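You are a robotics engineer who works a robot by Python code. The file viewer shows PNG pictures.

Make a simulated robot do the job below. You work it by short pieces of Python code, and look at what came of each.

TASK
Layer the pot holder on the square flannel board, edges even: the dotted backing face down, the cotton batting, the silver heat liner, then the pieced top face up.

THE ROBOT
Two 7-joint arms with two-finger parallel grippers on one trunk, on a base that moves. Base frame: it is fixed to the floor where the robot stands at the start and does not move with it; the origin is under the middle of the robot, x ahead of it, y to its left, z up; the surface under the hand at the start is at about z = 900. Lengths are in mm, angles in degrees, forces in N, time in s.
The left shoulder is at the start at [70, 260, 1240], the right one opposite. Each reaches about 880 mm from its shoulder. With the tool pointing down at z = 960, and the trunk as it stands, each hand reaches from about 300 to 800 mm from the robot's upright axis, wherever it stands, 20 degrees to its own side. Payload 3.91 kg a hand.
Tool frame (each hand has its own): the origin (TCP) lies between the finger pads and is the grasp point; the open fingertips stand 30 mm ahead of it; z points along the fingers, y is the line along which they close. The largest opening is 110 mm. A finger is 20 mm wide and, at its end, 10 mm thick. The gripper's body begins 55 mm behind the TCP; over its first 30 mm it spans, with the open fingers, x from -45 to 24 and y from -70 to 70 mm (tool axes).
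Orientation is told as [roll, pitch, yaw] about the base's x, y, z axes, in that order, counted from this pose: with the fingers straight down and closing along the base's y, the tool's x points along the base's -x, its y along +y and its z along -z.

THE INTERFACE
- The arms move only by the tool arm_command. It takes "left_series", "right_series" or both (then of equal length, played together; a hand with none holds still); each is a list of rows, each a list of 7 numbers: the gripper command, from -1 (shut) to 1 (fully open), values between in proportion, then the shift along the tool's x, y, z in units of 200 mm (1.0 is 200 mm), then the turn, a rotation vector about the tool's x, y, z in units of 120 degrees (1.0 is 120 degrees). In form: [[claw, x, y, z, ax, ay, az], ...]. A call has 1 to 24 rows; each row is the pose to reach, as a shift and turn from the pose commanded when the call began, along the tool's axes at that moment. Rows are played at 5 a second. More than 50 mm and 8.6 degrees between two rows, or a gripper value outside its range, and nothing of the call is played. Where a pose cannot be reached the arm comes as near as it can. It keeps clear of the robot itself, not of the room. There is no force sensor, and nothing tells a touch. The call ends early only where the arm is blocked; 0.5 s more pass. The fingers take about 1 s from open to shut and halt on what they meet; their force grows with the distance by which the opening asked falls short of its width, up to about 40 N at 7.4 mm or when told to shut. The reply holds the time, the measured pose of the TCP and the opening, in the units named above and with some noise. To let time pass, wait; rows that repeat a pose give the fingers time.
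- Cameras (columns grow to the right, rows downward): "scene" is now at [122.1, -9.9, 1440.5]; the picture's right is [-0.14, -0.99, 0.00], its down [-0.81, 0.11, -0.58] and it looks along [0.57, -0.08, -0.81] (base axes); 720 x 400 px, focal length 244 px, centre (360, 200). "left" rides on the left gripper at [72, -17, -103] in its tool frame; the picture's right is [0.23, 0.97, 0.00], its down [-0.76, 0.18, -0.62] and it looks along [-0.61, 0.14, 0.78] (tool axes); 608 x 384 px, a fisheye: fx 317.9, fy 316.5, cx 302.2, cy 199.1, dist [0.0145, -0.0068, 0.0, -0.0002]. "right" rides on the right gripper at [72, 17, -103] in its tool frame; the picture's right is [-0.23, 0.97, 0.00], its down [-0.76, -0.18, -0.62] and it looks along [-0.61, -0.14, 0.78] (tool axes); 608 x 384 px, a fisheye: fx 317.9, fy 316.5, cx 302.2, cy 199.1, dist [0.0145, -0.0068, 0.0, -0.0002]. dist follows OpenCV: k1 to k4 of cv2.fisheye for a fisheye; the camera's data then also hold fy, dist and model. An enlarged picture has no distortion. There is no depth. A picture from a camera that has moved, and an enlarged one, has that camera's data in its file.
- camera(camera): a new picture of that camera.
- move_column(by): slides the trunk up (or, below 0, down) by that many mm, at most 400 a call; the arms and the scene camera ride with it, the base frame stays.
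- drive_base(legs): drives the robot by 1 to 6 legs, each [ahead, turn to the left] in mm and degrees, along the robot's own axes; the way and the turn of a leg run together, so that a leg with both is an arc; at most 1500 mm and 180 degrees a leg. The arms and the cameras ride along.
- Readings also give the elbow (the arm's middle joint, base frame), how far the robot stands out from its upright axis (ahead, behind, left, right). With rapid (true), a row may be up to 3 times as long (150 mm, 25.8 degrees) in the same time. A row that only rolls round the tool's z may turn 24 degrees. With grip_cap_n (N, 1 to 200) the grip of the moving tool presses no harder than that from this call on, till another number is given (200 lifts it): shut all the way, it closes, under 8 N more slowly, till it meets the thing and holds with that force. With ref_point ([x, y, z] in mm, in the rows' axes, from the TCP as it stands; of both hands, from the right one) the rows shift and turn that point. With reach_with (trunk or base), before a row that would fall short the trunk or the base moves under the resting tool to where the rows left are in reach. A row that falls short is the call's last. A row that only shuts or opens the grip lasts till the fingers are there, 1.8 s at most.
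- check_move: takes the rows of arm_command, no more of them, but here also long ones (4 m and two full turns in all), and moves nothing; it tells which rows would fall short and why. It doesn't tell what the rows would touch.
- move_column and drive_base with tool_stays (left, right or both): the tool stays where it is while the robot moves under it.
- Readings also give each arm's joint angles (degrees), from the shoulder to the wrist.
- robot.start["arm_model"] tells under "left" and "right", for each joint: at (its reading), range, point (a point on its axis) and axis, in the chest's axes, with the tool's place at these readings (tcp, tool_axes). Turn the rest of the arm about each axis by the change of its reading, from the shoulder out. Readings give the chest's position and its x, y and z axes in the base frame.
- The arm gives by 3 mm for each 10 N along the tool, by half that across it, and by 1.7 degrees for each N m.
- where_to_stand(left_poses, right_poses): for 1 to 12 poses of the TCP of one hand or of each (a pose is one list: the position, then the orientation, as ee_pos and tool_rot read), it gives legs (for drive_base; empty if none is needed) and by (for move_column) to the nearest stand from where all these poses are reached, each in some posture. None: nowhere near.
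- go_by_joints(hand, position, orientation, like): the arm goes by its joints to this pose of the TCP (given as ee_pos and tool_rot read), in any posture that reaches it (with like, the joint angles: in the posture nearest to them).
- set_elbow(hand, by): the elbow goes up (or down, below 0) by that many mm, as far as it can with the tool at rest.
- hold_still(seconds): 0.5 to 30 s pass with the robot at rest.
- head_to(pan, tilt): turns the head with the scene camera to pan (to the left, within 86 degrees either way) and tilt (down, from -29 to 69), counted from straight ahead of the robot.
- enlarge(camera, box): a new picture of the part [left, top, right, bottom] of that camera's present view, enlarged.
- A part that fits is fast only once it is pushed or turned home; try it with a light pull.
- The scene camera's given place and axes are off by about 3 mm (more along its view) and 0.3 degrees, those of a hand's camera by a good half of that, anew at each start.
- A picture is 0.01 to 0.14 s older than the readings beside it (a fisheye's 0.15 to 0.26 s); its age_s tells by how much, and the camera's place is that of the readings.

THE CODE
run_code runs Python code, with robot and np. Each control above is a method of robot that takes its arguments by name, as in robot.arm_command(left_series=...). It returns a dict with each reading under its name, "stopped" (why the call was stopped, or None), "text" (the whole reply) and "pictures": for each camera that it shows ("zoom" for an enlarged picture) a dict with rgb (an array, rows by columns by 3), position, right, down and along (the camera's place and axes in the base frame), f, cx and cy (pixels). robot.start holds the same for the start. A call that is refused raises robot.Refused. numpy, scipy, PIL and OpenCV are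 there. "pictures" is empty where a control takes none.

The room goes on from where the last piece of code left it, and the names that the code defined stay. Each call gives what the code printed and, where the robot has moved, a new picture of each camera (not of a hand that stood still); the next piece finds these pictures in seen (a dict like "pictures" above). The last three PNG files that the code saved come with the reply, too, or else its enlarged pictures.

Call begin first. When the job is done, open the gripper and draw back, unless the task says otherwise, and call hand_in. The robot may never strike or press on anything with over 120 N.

Request:
begin()

```text
The code runs in /workdir/runs/start0.
time_s: 0.0
left_ee_pos: [592.5, 189.3, 1157.9]
left_tool_rot: [0.0, -0.1, 0.0]
left_grip_width: 110.1
left_joint angles: [120.8, 15.6, -113.7, 75.9, -83.6, 32.1, 145.9]
left_elbow: [392.8, 331.2, 1423.8]
right_ee_pos: [340.6, -183.4, 1245.5]
right_tool_rot: [0.2, 0.0, 0.0]
right_grip_width: 110.0
right_joint angles: [140.6, 31.6, -92.5, 131.9, -76.2, 47.7, -164.5]
right_elbow: [287.9, -430.5, 1500.0]
trunk travel left (down, up): [-750.0, 190.0]
robot x, y, heading: [0.5, 4.7, 0.1]
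stands out: [646.0, 284.0, 416.0, 496.0]
chest position: [0.4, 0.3, 1240.3]
chest axes: [[1.0, 0.0, -0.0002], [0.0, 1.0, 0.0], [0.0002, 0.0, 1.0]]
head pan, tilt: [-7.9, 54.6]
at 0 s; pictures: scene, right, left
```

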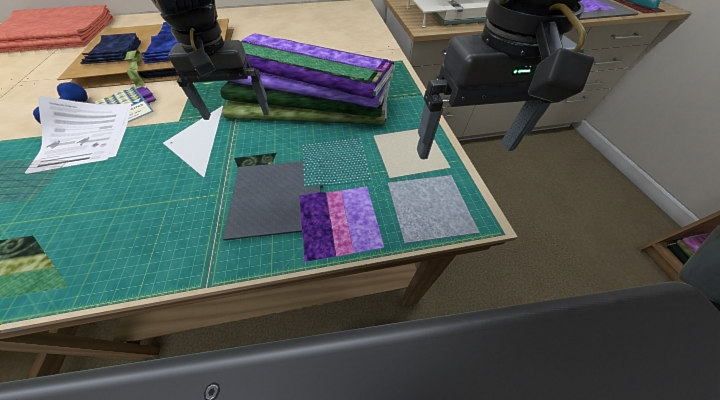

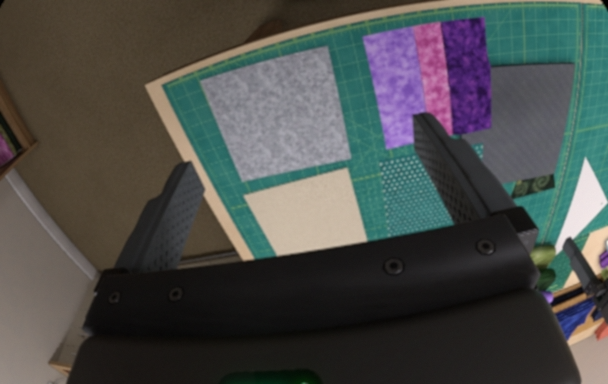

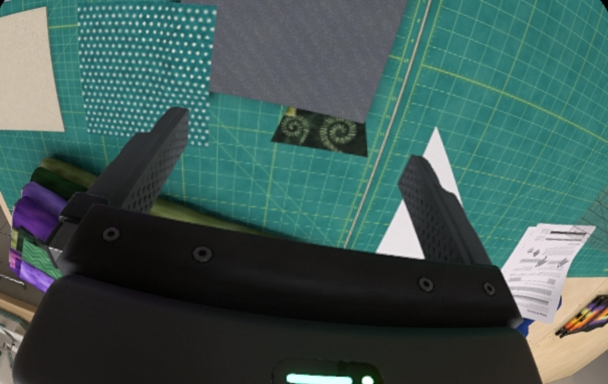

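```python
print(robot.start.keys())
print(robot.start['arm_model'])
for k,v in robot.start['pictures'].items():
    print(k,{a:b for a,b in v.items() if a!='rgb'})
r=robot.enlarge(camera='scene',box=[200,110,520,290])
z=r['pictures']['zoom']
print({a:b for a,b in z.items() if a!='rgb'}, z['rgb'].shape)
r=robot.enlarge(camera='scene',box=[210,130,400,270])
```

```text
dict_keys(['stopped', 'text', 'time_s', 'left_ee_pos', 'left_tool_rot', 'left_grip_width', 'left_joint angles', 'left_elbow', 'right_ee_pos', 'right_tool_rot', 'right_grip_width', 'right_joint angles', 'right_elbow', 'trunk travel left (down, up)', 'robot x, y, heading', 'stands out', 'chest position', 'chest axes', 'head pan, tilt', 'pictures', 'arm_model'])
{'left': {'at': [120.79, 15.63, -113.71, 75.92, -83.65, 32.06, 145.89], 'range': [[-66.0, 170.0], [-23.0, 147.0], [-147.0, 147.0], [2.0, 144.0], [-84.0, 84.0], [-115.0, 115.0], [-172.0, 172.0]], 'point': [[69.8, 187.8, 0.1], [69.8, 260.2, 0.1], [163.7, 290.8, 56.1], [395.7, 334.8, 179.9], [558.2, 166.3, 174.9], [592.4, 189.4, 109.2], [592.5, 189.4, 54.2]], 'axis': [[0.0, -1.0, 0.0], [-0.5121, 0.0, 0.8589], [-0.8272, -0.2695, -0.4931], [0.3757, 0.3873, -0.8419], [-0.7007, -0.4759, -0.5316], [-0.5612, 0.8277, -0.0012], [-0.0015, 0.0004, 1.0]], 'slides': [False, False, False, False, False, False, False], 'tcp': [592.7, 189.3, -80.8], 'tool_axes': [[-1.0, -0.0005, -0.0015], [-0.0005, 1.0, -0.0004], [0.0015, -0.0004, -1.0]]}, 'right': {'at': [140.59, 31.64, -92.48, 131.92, -76.17, 47.73, -164.48], 'range': [[-66.0, 170.0], [-23.0, 147.0], [-147.0, 147.0], [2.0, 144.0], [-84.0, 84.0], [-115.0, 115.0], [-172.0, 172.0]], 'point': [[69.8, -187.7, 0.1], [69.8, -260.1, 0.1], [131.1, -319.7, 74.8], [285.6, -432.2, 260.7], [285.1, -198.5, 246.9], [340.5, -183.0, 194.9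], [340.6, -182.9, 139.9]], 'axis': [[0.0, -1.0, 0.0], [0.7727, 0.0, -0.6348], [0.5405, -0.5245, 0.6579], [-0.7575, 0.0369, 0.6517], [0.6467, 0.178, 0.7417], [-0.2671, 0.9637, 0.0017], [0.0019, 0.0023, -1.0]], 'slides': [False, False, False, False, False, False, False], 'tcp': [340.9, -182.6, 4.9], 'tool_axes': [[-1.0, 0.0006, -0.0019], [0.0006, 1.0, 0.0023], [0.0019, 0.0023, -1.0]]}}
scene {'position': array([ 122.1,   -9.9, 1440.5]), 'right': array([-0.1366, -0.9906,  0.    ]), 'down': array([-0.8074,  0.1114, -0.5794]), 'along': array([ 0.574 , -0.0792, -0.815 ]), 'f': 244.0, 'cx': 360.0, 'cy': 200.0, 'age_s': 0.049}
right {'position': array([ 269.2, -165.5, 1347.3]), 'right': array([0.227 , 0.9739, 0.0017]), 'down': array([ 0.7605, -0.1784,  0.6243]), 'along': array([ 0.6084, -0.1404, -0.7811]), 'f': 317.9, 'cx': 302.2, 'cy': 199.1, 'fy': 316.5, 'dist': array([ 0.0145, -0.0068,  0.    , -0.0002]), 'model': 'fisheye', 'age_s': 0.212}
left {'position': array([ 520.9,  173.8, 1262.5]), 'right': array([-2.284e-01,  9.735e-01,  2.000e-04]), 'down': array([0.7615, 0.1785, 0.623 ]), 'along': array([ 0.6065,  0.1424, -0.7822]), 'f': 317.9, 'cx': 302.2, 'cy': 199.1, 'fy': 316.5, 'dist': array([ 0.0145, -0.0068,  0.    , -0.0002]), 'model': 'fisheye', 'age_s': 0.189}
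{'position': array([ 122.1,   -9.9, 1440.5]), 'right': array([-0.1366, -0.9906,  0.    ]), 'down': array([-0.8074,  0.1114, -0.5794]), 'along': array([ 0.574 , -0.0792, -0.815 ]), 'f': 542.2, 'cx': 360.0, 'cy': 200.0, 'age_s': 0.049} (400, 720, 3)
at 0 s; pictures: 002_zoom.png, 003_zoom.png
```

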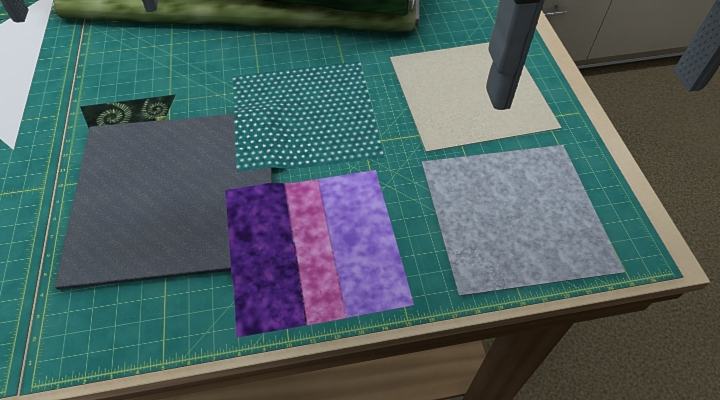

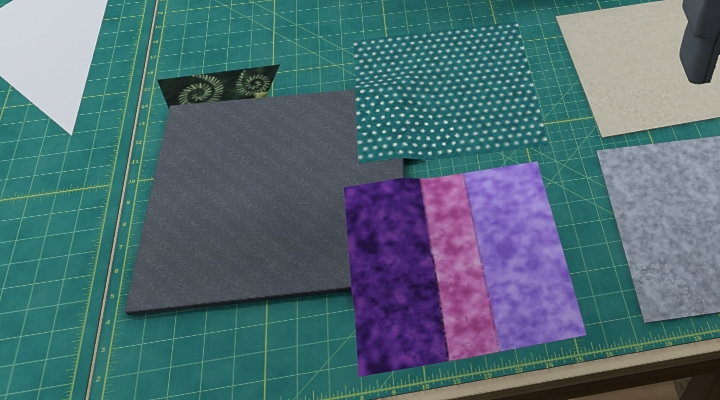

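```python
import cv2
from PIL import Image
from scipy.spatial.transform import Rotation as Rot
np.set_printoptions(precision=1,suppress=True,linewidth=160)
def ray(c,u,v):
    x=(u-c['cx'])/c['f']; y=(v-c['cy'])/c.get('fy',c['f'])
    if c.get('model')=='fisheye':
        td=np.hypot(x,y); k=c['dist']; t=td
        for _ in range(10):
            t=td/(1+k[0]*t**2+k[1]*t**4+k[2]*t**6+k[3]*t**8)
        s=np.sin(t)/max(td,1e-9); d=np.array([x*s,y*s,np.cos(t)])
    else: d=np.array([x,y,1.])
    d=d[0]*np.array(c['right'])+d[1]*np.array(c['down'])+d[2]*np.array(c['along'])
    return d/np.linalg.norm(d)
def onz(c,u,v,z=900):
    d=ray(c,u,v); p=np.array(c['position']); return p+d*(z-p[2])/d[2]
def proj(c,P):
    P=np.asarray(P,float)-np.array(c['position'])
    x=P@np.array(c['right']); y=P@np.array(c['down']); z=P@np.array(c['along'])
    if c.get('model')=='fisheye':
        r=np.hypot(x,y); t=np.arctan2(r,z); k=c['dist']
        td=t*(1+k[0]*t**2+k[1]*t**4+k[2]*t**6+k[3]*t**8); s=td/np.maximum(r,1e-9)
        return np.stack([c['cx']+c['f']*x*s,c['cy']+c['fy']*y*s],-1)
    z=np.where(z>1,z,1e-3)
    return np.stack([c['cx']+c['f']*x/z,c['cy']+c.get('fy',c['f'])*y/z],-1)
def ortho(c,x0,x1,y0,y1,z=900,s=2,grid=50,name=None):
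    # up = +x, left = +y
    xs=x1-(np.arange(int((x1-x0)*s))+.5)/s; ys=y1-(np.arange(int((y1-y0)*s))+.5)/s
    X,Y=np.meshgrid(xs,ys,indexing='ij')
    uv=proj(c,np.stack([X,Y,np.full_like(X,z)],-1)).astype(np.float32)
    im=cv2.remap(np.ascontiguousarray(c['rgb']),uv[...,0],uv[...,1],cv2.INTER_CUBIC)
    if grid:
        for x in range(int(np.ceil(x0/grid))*grid,int(x1)+1,grid):
            r=int((x1-x)*s); cv2.line(im,(0,r),(12,r),(255,255,0),1); cv2.putText(im,str(x),(14,r+4),0,.4,(255,255,0),1)
            for y in range(int(np.ceil(y0/grid))*grid,int(y1)+1,grid):
                cv2.drawMarker(im,(int((y1-y)*s),r),(255,0,0),cv2.MARKER_CROSS,7,1)
        for y in range(int(np.ceil(y0/grid))*grid,int(y1)+1,grid):
            q=int((y1-y)*s); cv2.putText(im,str(y),(q-12,12),0,.4,(255,255,0),1)
    if name: Image.fromarray(im).save(name)
    return im
def tri(obs):
    A=np.zeros((3,3));b=np.zeros(3)
    for c,u,v in obs:
        d=ray(c,u,v);M=np.eye(3)-np.outer(d,d);A+=M;b+=M@np.array(c['position'])
    P=np.linalg.solve(A,b)
    return P,[float(np.linalg.norm(np.cross(P-np.array(c['position']),ray(c,u,v)))) for c,u,v in obs]
S0=robot.start['pictures']
ortho(z,300,750,-380,320,s=1.6,name='o1.png')
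ortho(S0['right'],300,750,-380,320,s=1.6,name='o2.png')
ortho(S0['left'],300,750,-380,320,s=1.6,name='o3.png')
```

```text
at 0 s; pictures: o1.png, o2.png, o3.png
```

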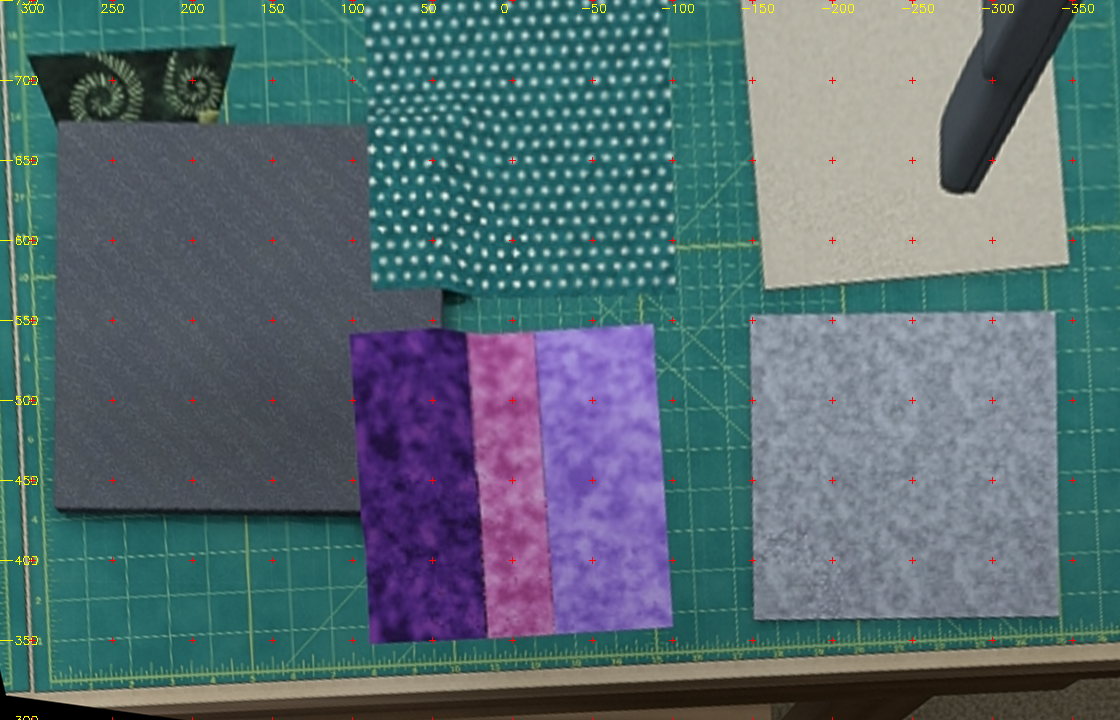

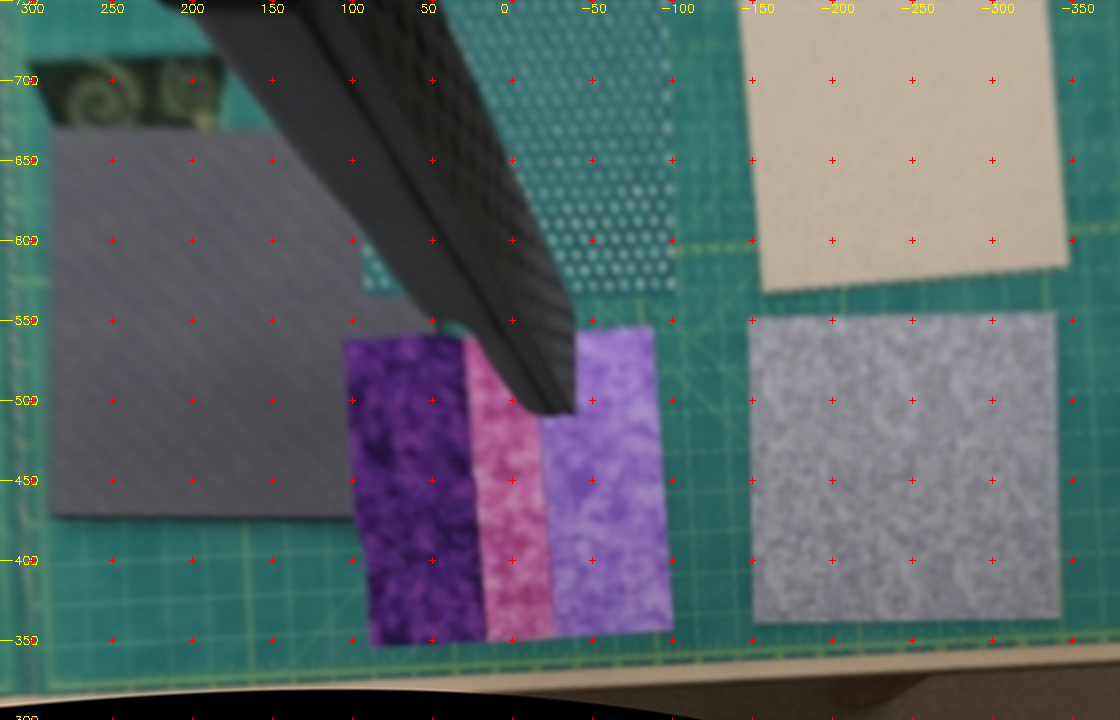

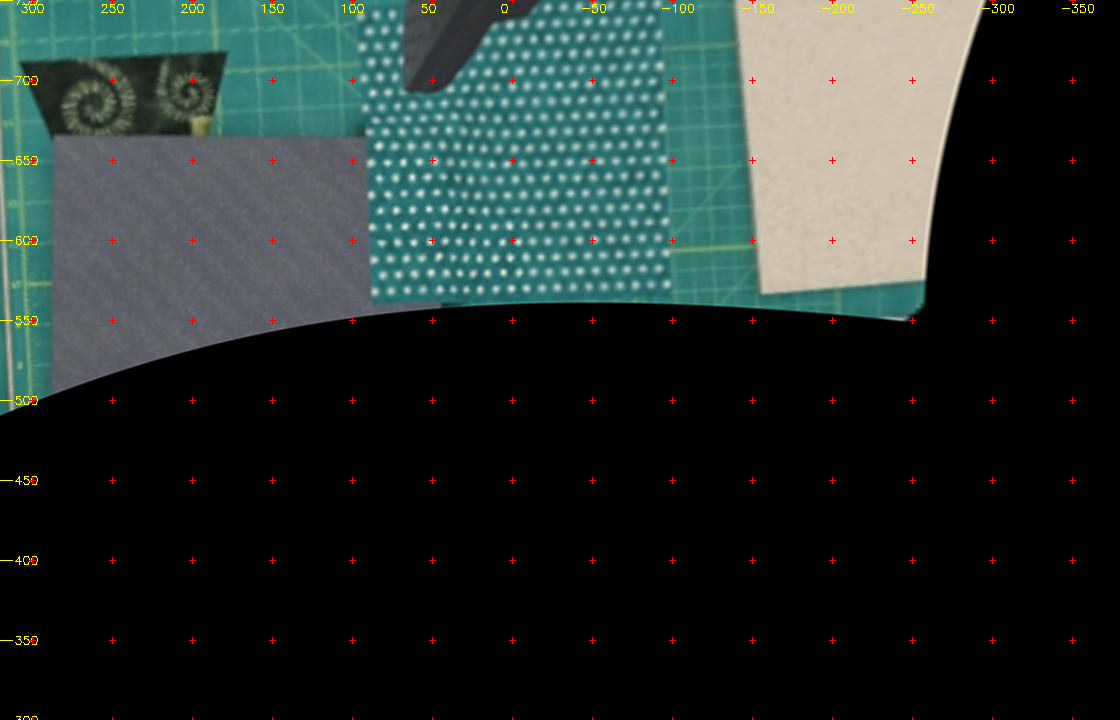

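```python
Z=[]
for b in ([275,160,365,210],[215,205,325,265],[370,150,490,250]):
    r=robot.enlarge(camera='scene',box=b); Z.append(r['pictures']['zoom'])
```

```text
at 0 s; pictures: 004_zoom.png, 005_zoom.png, 006_zoom.png
```

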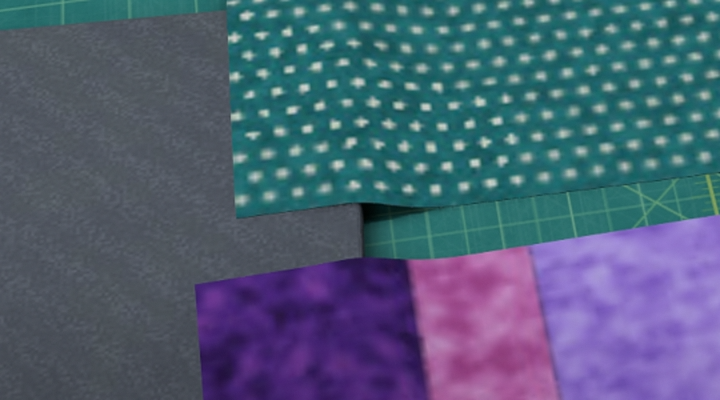

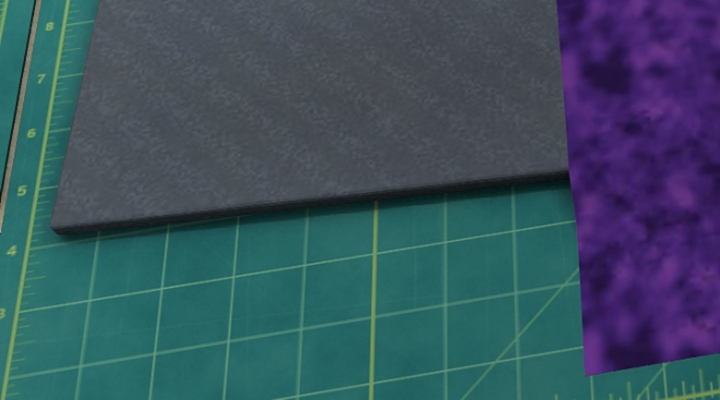

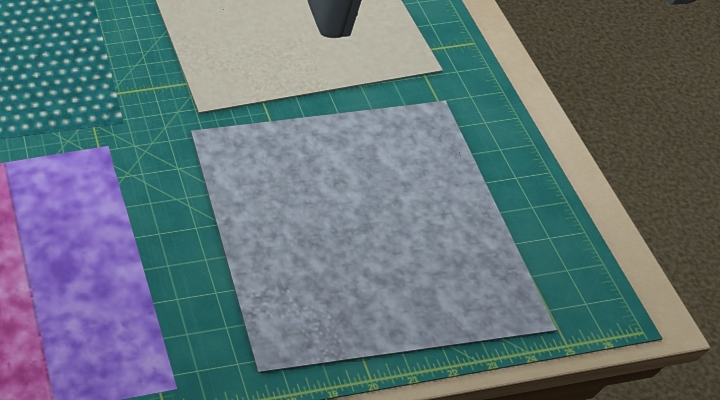

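```python
R0=np.diag([-1.,1,-1])
def RPY(r,p,y): return Rot.from_euler('xyz',[r,p,y],degrees=True).as_matrix()@R0
def toRPY(R): return Rot.from_matrix(R@R0).as_euler('xyz',degrees=True)
last=robot.start
CMD={h:[np.array(last[h+'_ee_pos'],float),RPY(*last[h+'_tool_rot']),1.0] for h in('left','right')}
def G(w): return float(np.clip(w/55.-1,-1,1))
def show(r=None):
    r=r or last
    for h in('left','right'):
        print(h,'pos',r[h+'_ee_pos'],'rot',r[h+'_tool_rot'],'w',r[h+'_grip_width'],'| cmd',CMD[h][0],toRPY(CMD[h][1]),'| q',r[h+'_joint angles'])
    print('t',r['time_s'],'stopped',r['stopped'])
def sync(h):
    CMD[h][0]=np.array(last[h+'_ee_pos'],float); CMD[h][1]=RPY(*last[h+'_tool_rot'])
def row(h,p,R,g):
    p0,Rc,_=CMD[h]
    return [float(g)]+list(map(float,Rc.T@(np.array(p)-p0)/200))+list(map(float,Rot.from_matrix(Rc.T@R).as_rotvec(degrees=True)/120))
def play(seq,**kw):
    # seq: {hand:[(p,R,g),...]}
    global last
    n=len(next(iter(seq.values())))
    for i in range(0,n,24):
        a={h+'_series':[row(h,*q) for q in s[i:i+24]] for h,s in seq.items()}
        last=robot.arm_command(**a,**kw)
        for h,s in seq.items():
            q=s[i:i+24][-1]; CMD[h]=[np.array(q[0],float),q[1],q[2]]
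        if last['stopped']:
            print('STOPPED',last['text'])
            for h in seq: sync(h)
            raise RuntimeError('stopped')
    return last
def path(wps,step=35,astep=7,start=None):
    # wps: list of {hand:dict(p=,d=,r=,R=,g=), 'n':, 'step':}
    hs=[h for h in('left','right') if any(h in w for w in wps)]
    cur={h:list((start or CMD)[h]) for h in hs}; seq={h:[] for h in hs}
    for w in wps:
        tg={}; n=w.get('n',1)
        for h in hs:
            t=w.get(h,{}); p=np.array(t.get('p',cur[h][0]),float)+np.array(t.get('d',[0,0,0]))
            R=RPY(*t['r']) if 'r' in t else t.get('R',cur[h][1]); g=t.get('g',cur[h][2])
            rv=Rot.from_matrix(cur[h][1].T@R).as_rotvec()
            n=max(n,int(np.ceil(np.linalg.norm(p-cur[h][0])/w.get('step',step))),int(np.ceil(np.degrees(np.linalg.norm(rv))/astep)))
            tg[h]=(p,R,g,rv)
        for h in hs:
            p,R,g,rv=tg[h]; p0,Ra,g0=cur[h]
            for k in range(1,n+1):
                a=k/n; seq[h].append((p0+(p-p0)*a,Ra@Rot.from_rotvec(rv*a).as_matrix(),g0+(g-g0)*a))
            cur[h]=[p,R,g]
    return seq
def go(*wps,step=35,astep=7,**kw): return play(path(wps,step,astep),**kw)
for L,Rr in (([470,240,930],[470,90,930]),([630,240,930],[630,90,930]),([590,70,930],[590,-80,930]),([590,-175,930],[590,-325,930]),([380,-170,930],[380,-320,930]),([380,70,930],[380,-80,930]),([740,70,930],[740,-80,930])):
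    r=robot.where_to_stand(left_poses=[L+[0,0,-90]],right_poses=[Rr+[0,0,90]])
    print(L,Rr,r['text'])
```

```text
[470, 240, 930] [470, 90, 930] legs: []
by: 0.0
[630, 240, 930] [630, 90, 930] legs: [[0.0, 63.4], [167.7, 0.0], [0.0, -63.4]]
by: 0.0
[590, 70, 930] [590, -80, 930] legs: []
by: -100.0
[590, -175, 930] [590, -325, 930] legs: [[0.0, -63.4], [167.7, 0.0], [0.0, 63.4]]
by: 0.0
[380, -170, 930] [380, -320, 930] legs: [[0.0, -15.0]]
by: 0.0
[380, 70, 930] [380, -80, 930] legs: []
by: 0.0
[740, 70, 930] [740, -80, 930] legs: [[75.0, 0.0]]
by: -100.0
at 0 s; pictures: scene
```

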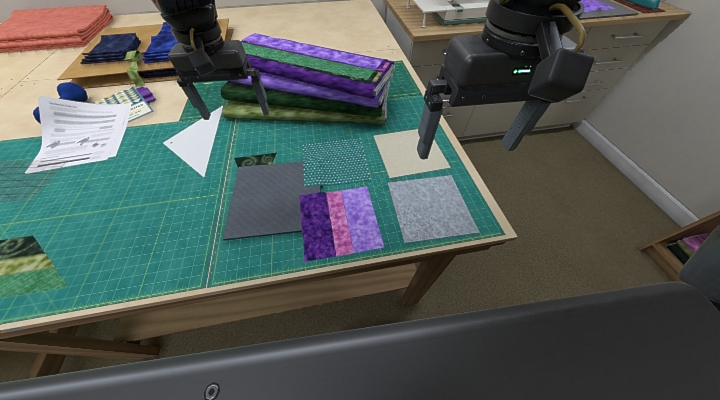

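```python
go({'left':dict(p=[480,330,1120],r=[0,0,-90],g=G(40))})
show()
last=robot.go_by_joints(hand='right',position=[450,-230,1150],orientation=[0,0,90],like=[120,30,-100,100,-76,40,90])
print(last['text']); sync('right')
go({'right':dict(p=[450,-200,1100],r=[0,0,90],g=G(40))})
show()
```

```text
left pos [479.9, 329.5, 1121.1] rot [0.3, 0.0, -89.9] w 39.8 | cmd [ 480.  330. 1120.] [  0.   0. -90.] | q [135.0, 40.2, -130.9, 113.3, -68.8, 26.5, 66.0]
right pos [340.6, -183.1, 1245.5] rot [0.2, 0.0, 0.0] w 110.0 | cmd [ 340.6 -183.4 1245.5] [0.2 0.  0. ] | q [140.5, 31.7, -92.5, 131.9, -76.1, 47.6, -164.5]
t 3.1 stopped None
time_s: 8.1
left_ee_pos: [480.3, 329.2, 1121.1]
left_tool_rot: [0.2, 0.1, -89.8]
left_grip_width: 39.8
left_joint angles: [135.0, 40.1, -130.9, 113.3, -68.8, 26.5, 66.2]
left_elbow: [298.2, 483.7, 1443.9]
right_ee_pos: [450.1, -230.8, 1148.5]
right_tool_rot: [0.2, -0.3, 90.1]
right_grip_width: 110.0
right_joint angles: [134.9, 31.5, -119.8, 119.8, -67.4, 30.6, 84.5]
right_elbow: [322.6, -433.5, 1466.9]
trunk travel left (down, up): [-750.0, 190.0]
robot x, y, heading: [0.5, 4.7, 0.1]
stands out: [536.0, 284.0, 567.0, 511.0]
chest position: [0.5, 0.7, 1240.8]
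chest axes: [[1.0, 0.0, -0.0003], [0.0, 1.0, -0.0002], [0.0003, 0.0002, 1.0]]
head pan, tilt: [-7.9, 54.6]
left pos [479.9, 329.0, 1121.5] rot [0.2, 0.1, -89.8] w 39.8 | cmd [ 480.  330. 1120.] [  0.   0. -90.] | q [135.0, 40.1, -130.9, 113.3, -68.8, 26.5, 66.2]
right pos [450.0, -200.5, 1102.2] rot [-0.1, 0.1, 89.9] w 40.3 | cmd [ 450. -200. 1100.] [ 0.  0. 90.] | q [128.5, 27.1, -119.7, 121.5, -63.5, 23.3, 91.0]
t 9.0 stopped None
at 9 s; pictures: scene, right, left
```

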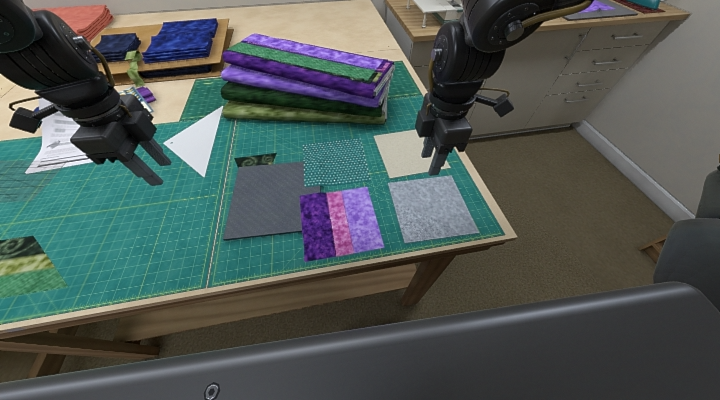

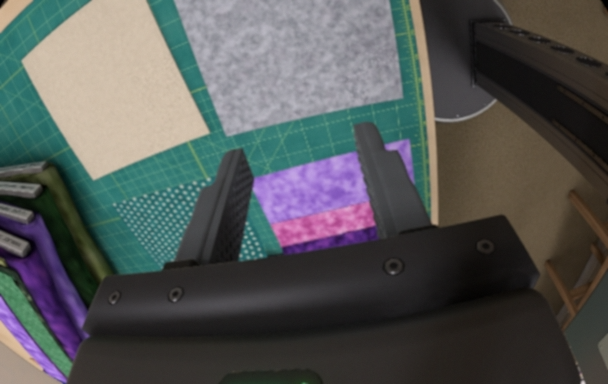

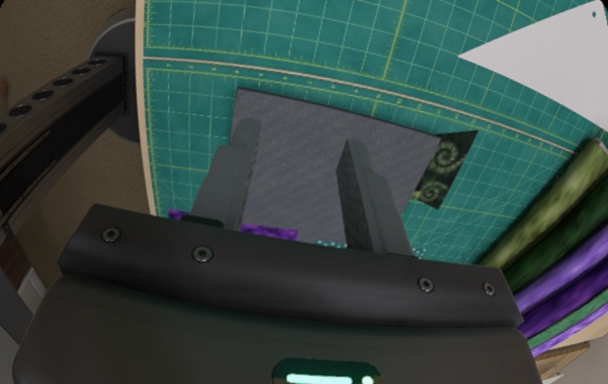

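```python
go({'left':dict(p=[450,380,945],g=G(20)),'right':dict(p=[450,-122,945],g=G(20))},step=30)
go({'left':{},'right':{},'n':2})
show()
def probe(hs,z0,z1,dz=1.5,thr=1.2):
    log={h:[] for h in hs}; act=list(hs); z=z0
    while act and z>=z1:
        go({**{h:dict(p=[*CMD[h][0][:2],z]) for h in act},'n':1},{'n':1})
        for h in list(act):
            e=last[h+'_ee_pos'][2]-z; log[h].append((z,last[h+'_ee_pos'][2],round(e,1)))
            if len(log[h])>1 and e-log[h][0][2]>thr: act.remove(h)
        z-=dz
    return log
lg=probe(['left','right'],940,922,thr=2)
print(lg); show()
```

```text
left pos [449.6, 381.9, 946.8] rot [-0.1, 0.0, -89.8] w 20.0 | cmd [450. 380. 945.] [  0.   0. -90.] | q [109.8, 52.5, -127.0, 115.6, -66.1, 2.1, 59.9]
right pos [451.8, -122.1, 946.1] rot [0.0, 0.4, 89.8] w 19.6 | cmd [ 450. -122.  945.] [ 0.  0. 90.] | q [107.4, 12.9, -122.9, 114.2, -57.6, 4.5, 97.7]
t 11.6 stopped None
{'left': [(940, 942.6, 2.6), (938.5, 939.0, 0.5), (937.0, 938.9, 1.9), (935.5, 937.7, 2.2), (934.0, 935.5, 1.5), (932.5, 933.1, 0.6), (931.0, 933.5, 2.5), (929.5, 931.3, 1.8), (928.0, 931.3, 3.3), (926.5, 931.3, 4.8)], 'right': [(940, 940.3, 0.3), (938.5, 940.2, 1.7), (937.0, 937.8, 0.8), (935.5, 935.8, 0.3), (934.0, 935.7, 1.7), (932.5, 933.7, 1.2), (931.0, 931.4, 0.4), (929.5, 931.4, 1.9), (928.0, 931.3, 3.3)]}
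left pos [451.6, 381.1, 931.3] rot [0.0, 0.1, -89.8] w 20.0 | cmd [450.  380.  926.5] [  0.   0. -90.] | q [105.9, 52.6, -124.8, 114.3, -66.2, 0.0, 59.0]
right pos [451.5, -122.1, 931.3] rot [-0.1, 0.2, 90.0] w 19.8 | cmd [ 450. -122.  928.] [ 0.  0. 90.] | q [105.4, 12.8, -123.5, 113.6, -57.1, 2.5, 97.1]
t 18.4 stopped None
at 18 s; pictures: scene, right, left
```

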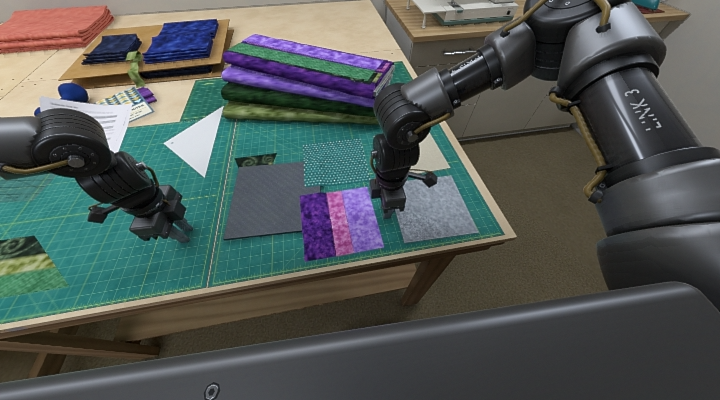

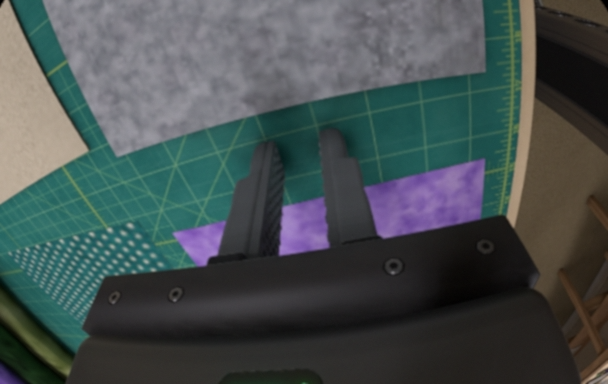

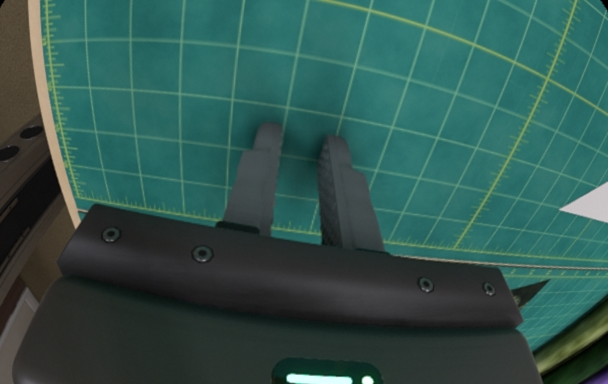

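```python
ZM=931.3
go({'left':dict(p=[450,380,970]),'right':dict(p=[450,-122,970])})
go({'left':dict(p=[520,240,970]),'right':dict(p=[450,-160,1000])})
go({'left':dict(p=[520,240,950])})
lg=probe(['left'],946,930,thr=2.2)
print(lg); show()
go({'left':dict(p=[520,240,1000])})
r=robot.enlarge(camera='scene',box=[170,150,290,230])
r=robot.enlarge(camera='right',box=[240,100,380,200])
```

```text
{'left': [(946, 947.0, 1.0), (944.5, 944.5, 0.0), (943.0, 943.8, 0.8), (941.5, 943.1, 1.6), (940.0, 941.3, 1.3), (938.5, 941.1, 2.6), (937.0, 940.8, 3.8)]}
left pos [520.2, 239.9, 940.8] rot [0.0, 0.0, -89.8] w 19.8 | cmd [520. 240. 937.] [  0.   0. -90.] | q [102.1, 29.9, -118.4, 102.5, -66.1, 5.5, 71.4]
right pos [450.9, -159.9, 1001.7] rot [-0.3, 0.4, 89.9] w 20.0 | cmd [ 450. -160. 1000.] [ 0.  0. 90.] | q [114.8, 19.8, -121.6, 119.8, -59.7, 9.5, 96.0]
t 25.6 stopped None
at 27 s; pictures: scene, right, left, 043_zoom.png, 044_zoom.png
```

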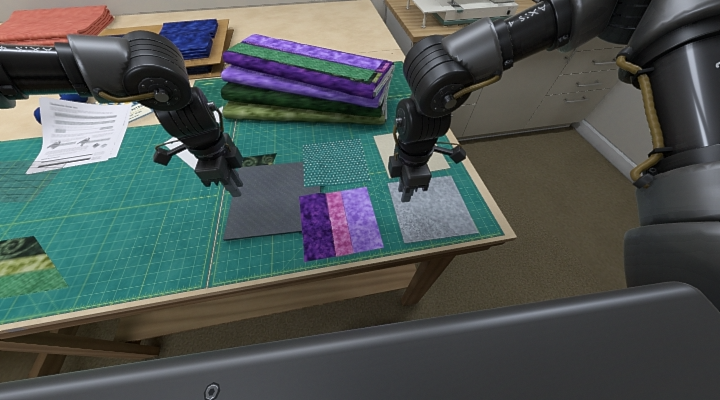

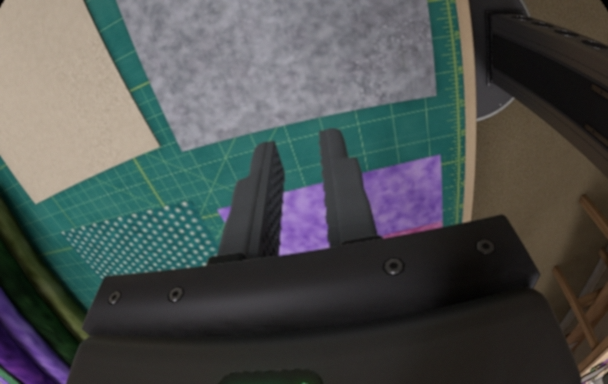

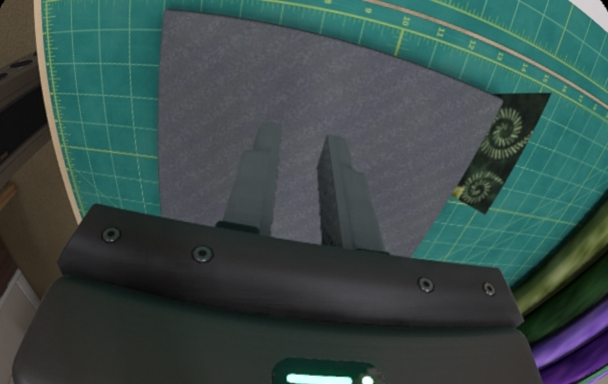

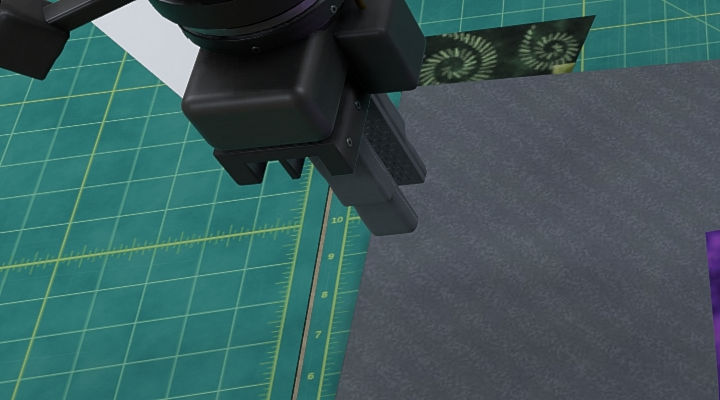

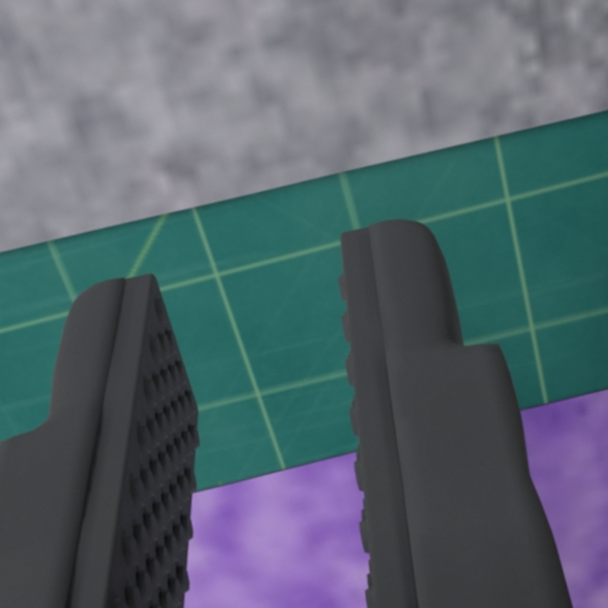

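```python
ZB=941.0
def pair(c,ang,half,z,g=None,tilt=0):
    a=np.radians(ang); v=np.array([-np.sin(a),np.cos(a)]); c=np.array(c,float)
    T=Rot.from_rotvec([v[0]*np.radians(tilt),v[1]*np.radians(tilt),0]).as_matrix()
    w={'left':dict(p=[*(c+half*v),z],R=T@RPY(0,0,-90+ang)),'right':dict(p=[*(c-half*v),z],R=T@RPY(0,0,90+ang))}
    if g is not None:
        for h in w: w[h]['g']=G(g)
    return w
def U(ang): return np.array([np.cos(np.radians(ang)),np.sin(np.radians(ang))])
def V(ang): return np.array([-np.sin(np.radians(ang)),np.cos(np.radians(ang))])
c=np.array([352.3,-5.7])+30*U(3.2)
go(pair(c,3.2,90,1000,40))
go(pair(c,3.2,78,950,40),{'n':2})
show()
r=robot.enlarge(camera='scene',box=[260,170,420,280])
```

```text
left pos [380.3, 75.7, 951.1] rot [-0.1, -0.1, -86.9] w 40.0 | cmd [377.9  73.9 950. ] [  0.    0.  -86.8] | q [101.2, 7.8, -110.1, 124.6, -68.4, -1.0, 117.7]
right pos [386.1, -82.7, 948.7] rot [-0.3, 0.2, 93.1] w 40.1 | cmd [386.6 -81.9 950. ] [ 0.   0.  93.2] | q [108.2, 5.8, -120.1, 124.4, -57.2, 0.0, 110.7]
t 29.8 stopped None
at 30 s; pictures: scene, right, left, 048_zoom.png
```

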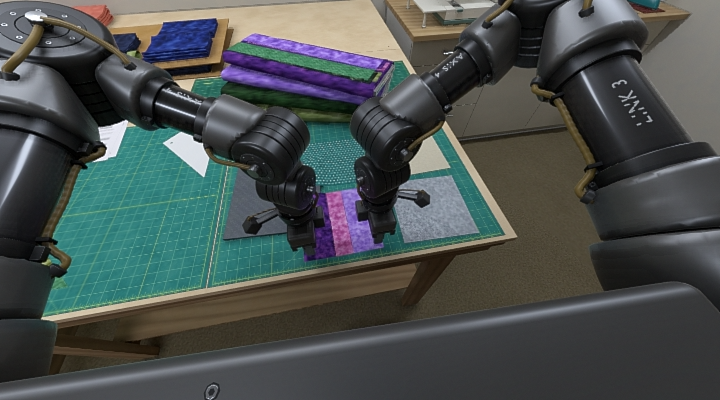

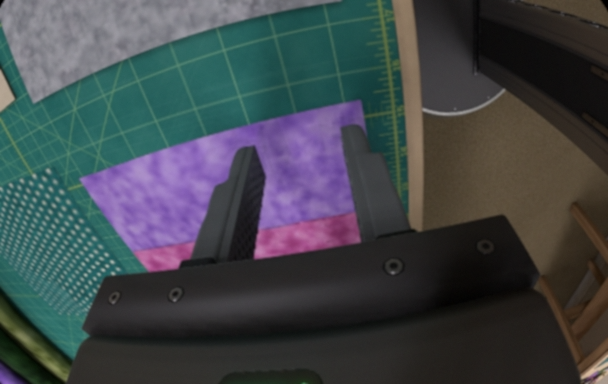

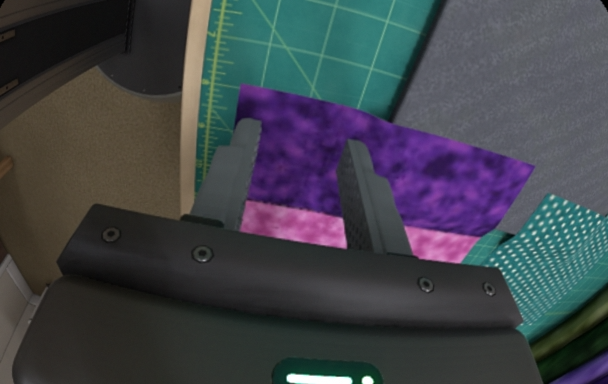

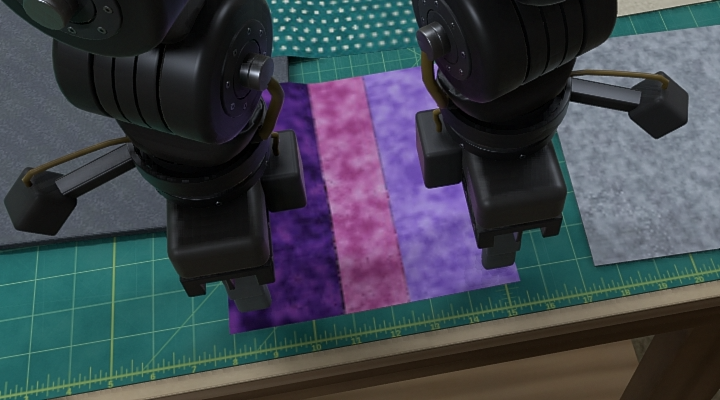

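```python
go({**pair(c,3.2,78,935,40),'n':3},{**pair(c,3.2,78,929.5,40),'n':3},{'n':2})
show()
r=robot.enlarge(camera='left',box=[190,60,430,220])
go({**pair(c,3.2,78,929.5,0),'n':8},{'n':3})
show()
r=robot.enlarge(camera='left',box=[190,60,430,220])
r=robot.enlarge(camera='right',box=[190,60,430,220])
```

```text
left pos [377.8, 73.3, 932.5] rot [0.1, -0.1, -86.9] w 39.9 | cmd [377.9  73.9 929.5] [  0.    0.  -86.8] | q [98.9, 7.3, -111.4, 123.4, -68.2, -3.6, 116.9]
right pos [388.3, -81.8, 931.5] rot [-0.1, 0.2, 93.1] w 40.1 | cmd [386.6 -81.9 929.5] [ 0.   0.  93.2] | q [105.7, 5.5, -121.2, 122.8, -57.0, -1.8, 109.3]
t 31.5 stopped None
left pos [377.1, 73.7, 932.3] rot [0.2, -0.4, -87.0] w 1.6 | cmd [377.9  73.9 929.5] [  0.    0.  -86.8] | q [98.8, 7.4, -111.4, 123.7, -68.2, -3.8, 117.0]
right pos [387.2, -82.1, 932.8] rot [0.1, 0.2, 92.8] w 1.4 | cmd [386.6 -81.9 929.5] [ 0.   0.  93.2] | q [105.7, 5.5, -121.1, 122.8, -57.1, -1.7, 109.5]
t 35.7 stopped None
at 36 s; pictures: scene, right, left, 051_zoom.png, 053_zoom.png, 054_zoom.png
```

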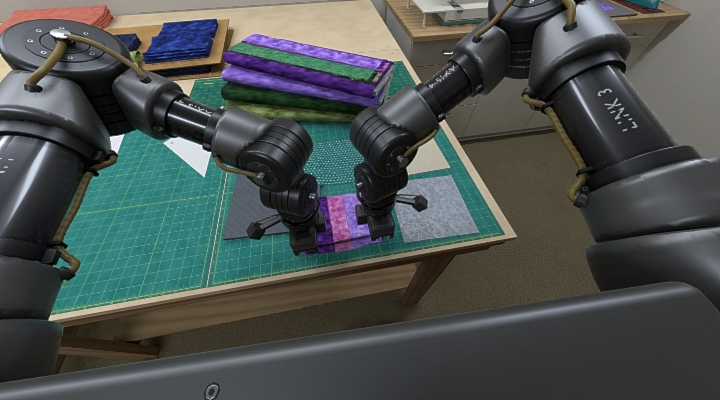

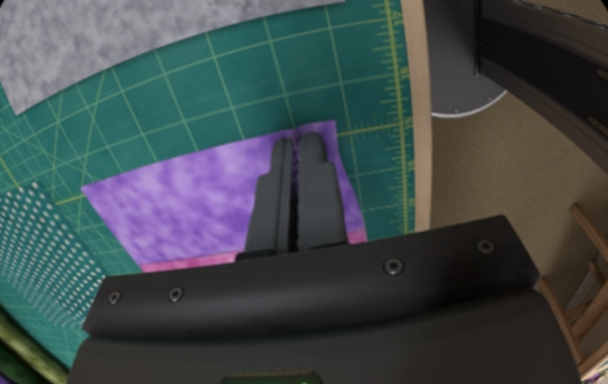

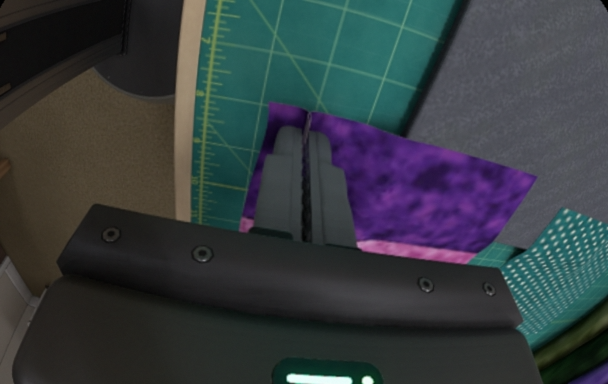

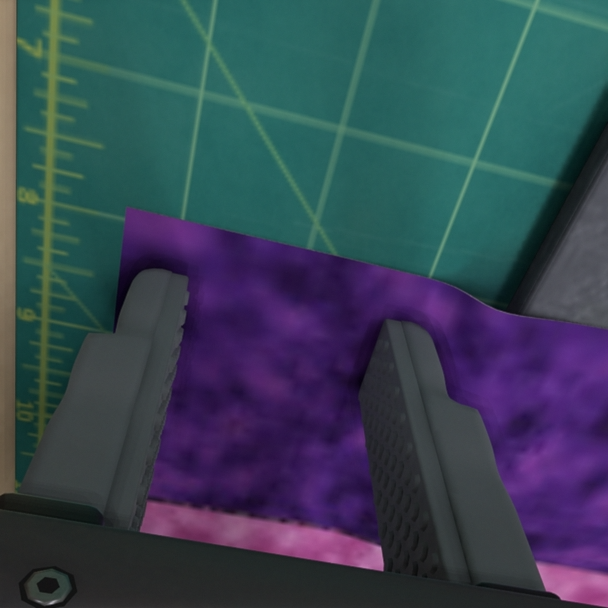

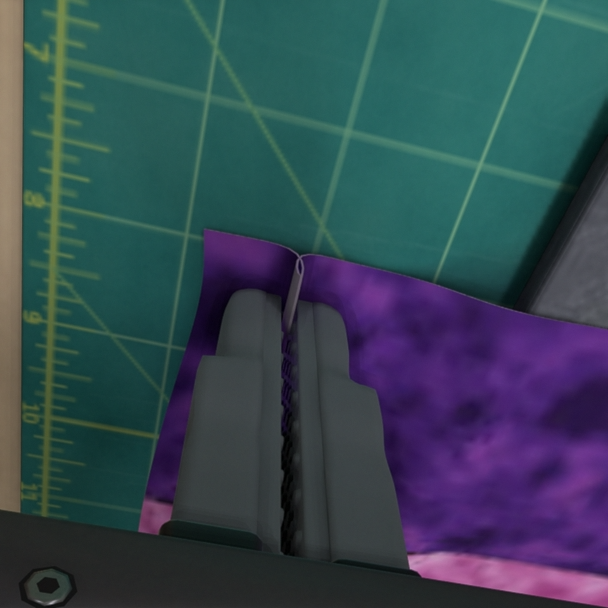

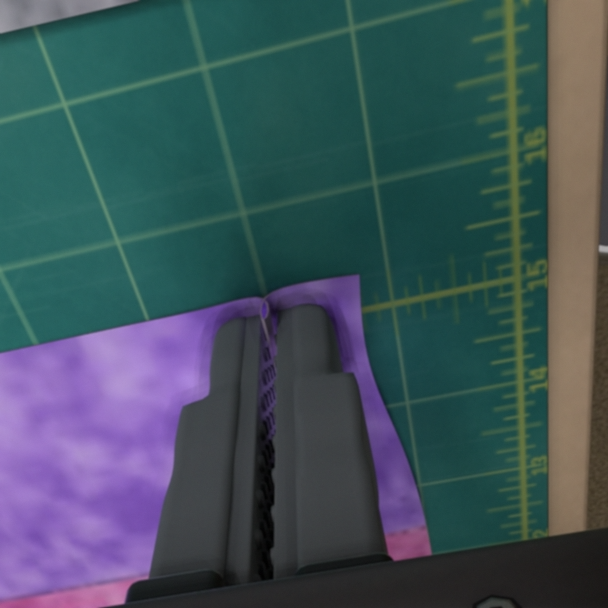

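```python
u=U(3.2)
go({**pair(c,3.2,78,945),'n':3},{**pair(c+25*u,3.2,78,985),'n':4},{**pair(c+70*u,3.2,78,1040),'n':5},{**pair(c+110*u,3.2,78,1100),'n':5},{'n':3})
show()
r=robot.enlarge(camera='scene',box=[250,110,430,260])
```

```text
left pos [488.6, 81.0, 1102.0] rot [0.2, -0.4, -87.0] w 1.6 | cmd [ 487.7   80.  1100. ] [  0.    0.  -86.8] | q [119.9, 11.1, -108.9, 103.9, -70.2, 25.2, 95.4]
right pos [495.3, -75.1, 1100.7] rot [0.0, 0.5, 92.9] w 1.4 | cmd [ 496.4  -75.8 1100. ] [ 0.   0.  93.2] | q [123.9, 7.8, -116.6, 102.1, -62.5, 28.4, 90.4]
t 39.8 stopped None
at 40 s; pictures: scene, right, left, 057_zoom.png
```

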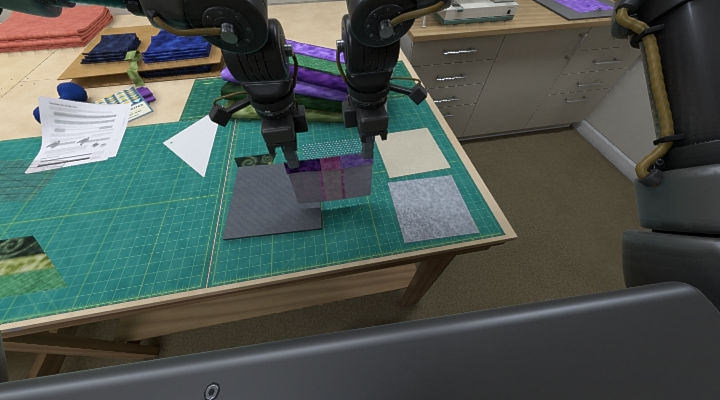

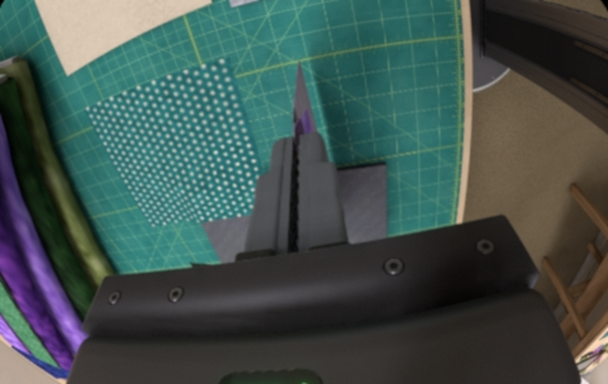

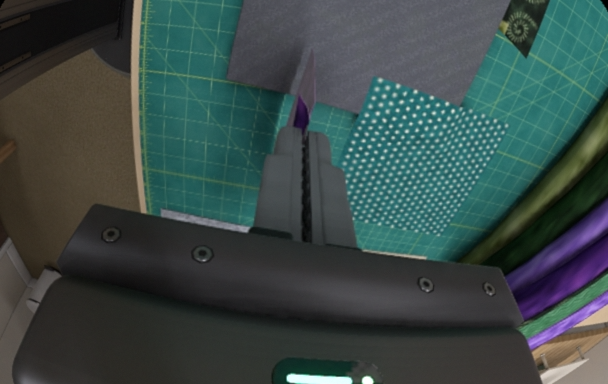

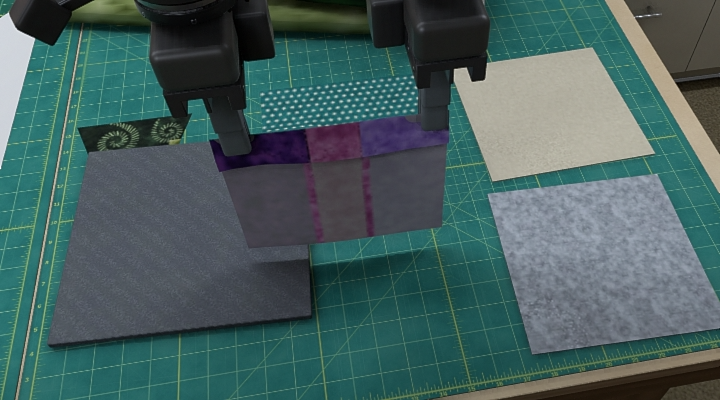

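```python
r=robot.enlarge(camera='left',box=[240,30,380,170])
r=robot.enlarge(camera='right',box=[230,40,370,180])
r=robot.enlarge(camera='scene',box=[270,140,390,215])
```

```text
at 40 s; pictures: 059_zoom.png, 060_zoom.png, 061_zoom.png
```

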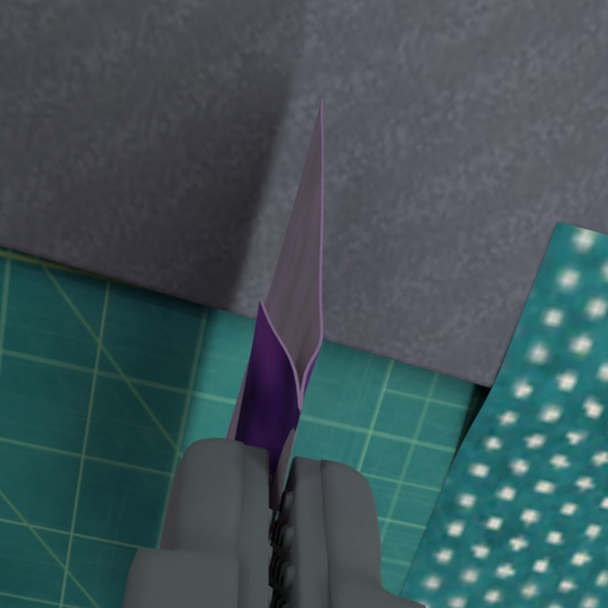

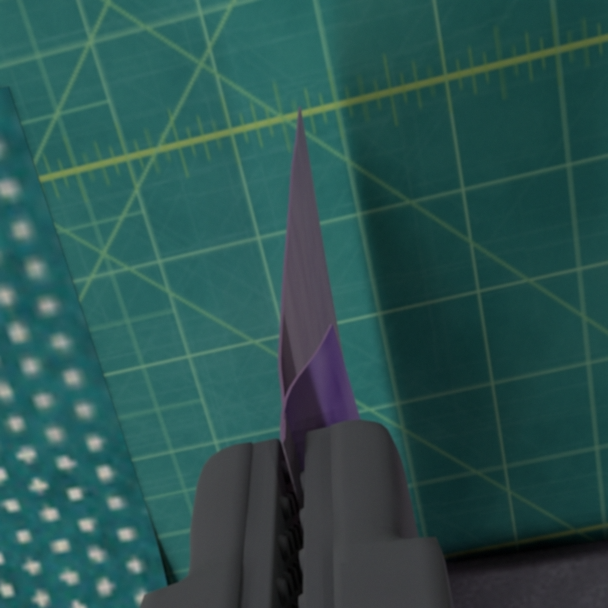

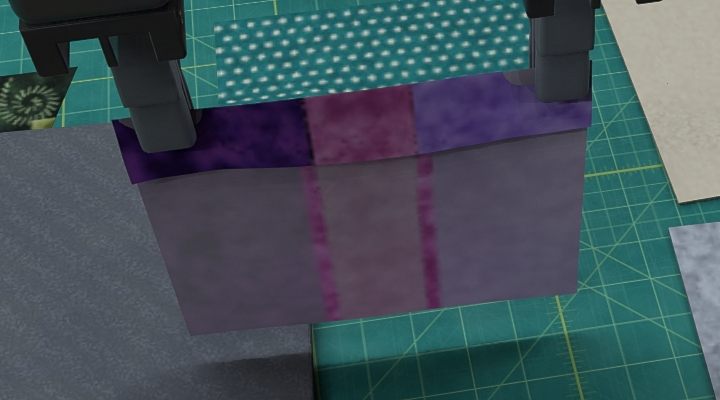

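```python
def drape(cf,ang,L,sgn,zs,h0,h1,half=78,margin=8,p=1.3,n=16):
    # cf: final TCP centre; tail extends along sgn*U(ang); zs: TCP z at touch
    w=[]
    t0=np.arccos(min(1,(h0/L))**(p/2)); t1=np.arccos((h1/L)**(p/2))
    for t in np.linspace(t0,t1,n+1)[1:]:
        h=L*np.cos(t)**(2/p); d=L*np.sin(t)**(2/p)
        off=L-d+margin*min(1,h/40)
        w.append(pair(np.array(cf)+sgn*off*U(ang),ang,half,zs+h))
    return w
cf=np.array([398,-46.])
go({**pair(cf+148*U(0),0,78,1100),'n':6},{'n':3},{**pair(cf+148*U(0),0,78,ZM+141),'n':4})
show()
go(*drape(cf,0,140,1,ZM,140,25))
show()
r=robot.enlarge(camera='left',box=[190,30,430,220])
r=robot.enlarge(camera='right',box=[190,30,430,220])
```

```text
left pos [545.8, 32.7, 1072.8] rot [0.2, -0.2, -89.9] w 1.6 | cmd [ 546.    32.  1072.3] [  0.   0. -90.] | q [116.2, 0.4, -115.0, 84.0, -67.8, 28.4, 83.6]
right pos [546.5, -123.8, 1072.4] rot [-0.2, 0.4, 90.0] w 1.4 | cmd [ 546.  -124.  1072.3] [ 0.  0. 90.] | q [120.2, 11.3, -121.9, 94.5, -62.8, 27.3, 81.2]
t 43.4 stopped None
left pos [414.3, 31.2, 958.5] rot [-0.2, -0.1, -89.9] w 1.6 | cmd [414.6  32.  956.3] [  0.   0. -90.] | q [104.3, 2.0, -112.6, 112.8, -64.1, 5.1, 109.1]
right pos [415.5, -124.4, 957.6] rot [-0.2, 0.3, 90.1] w 1.4 | cmd [ 414.6 -124.   956.3] [ 0.  0. 90.] | q [108.9, 13.4, -121.5, 122.9, -58.2, 1.6, 104.8]
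t 47.0 stopped None
at 47 s; pictures: scene, right, left, 064_zoom.png, 065_zoom.png
```

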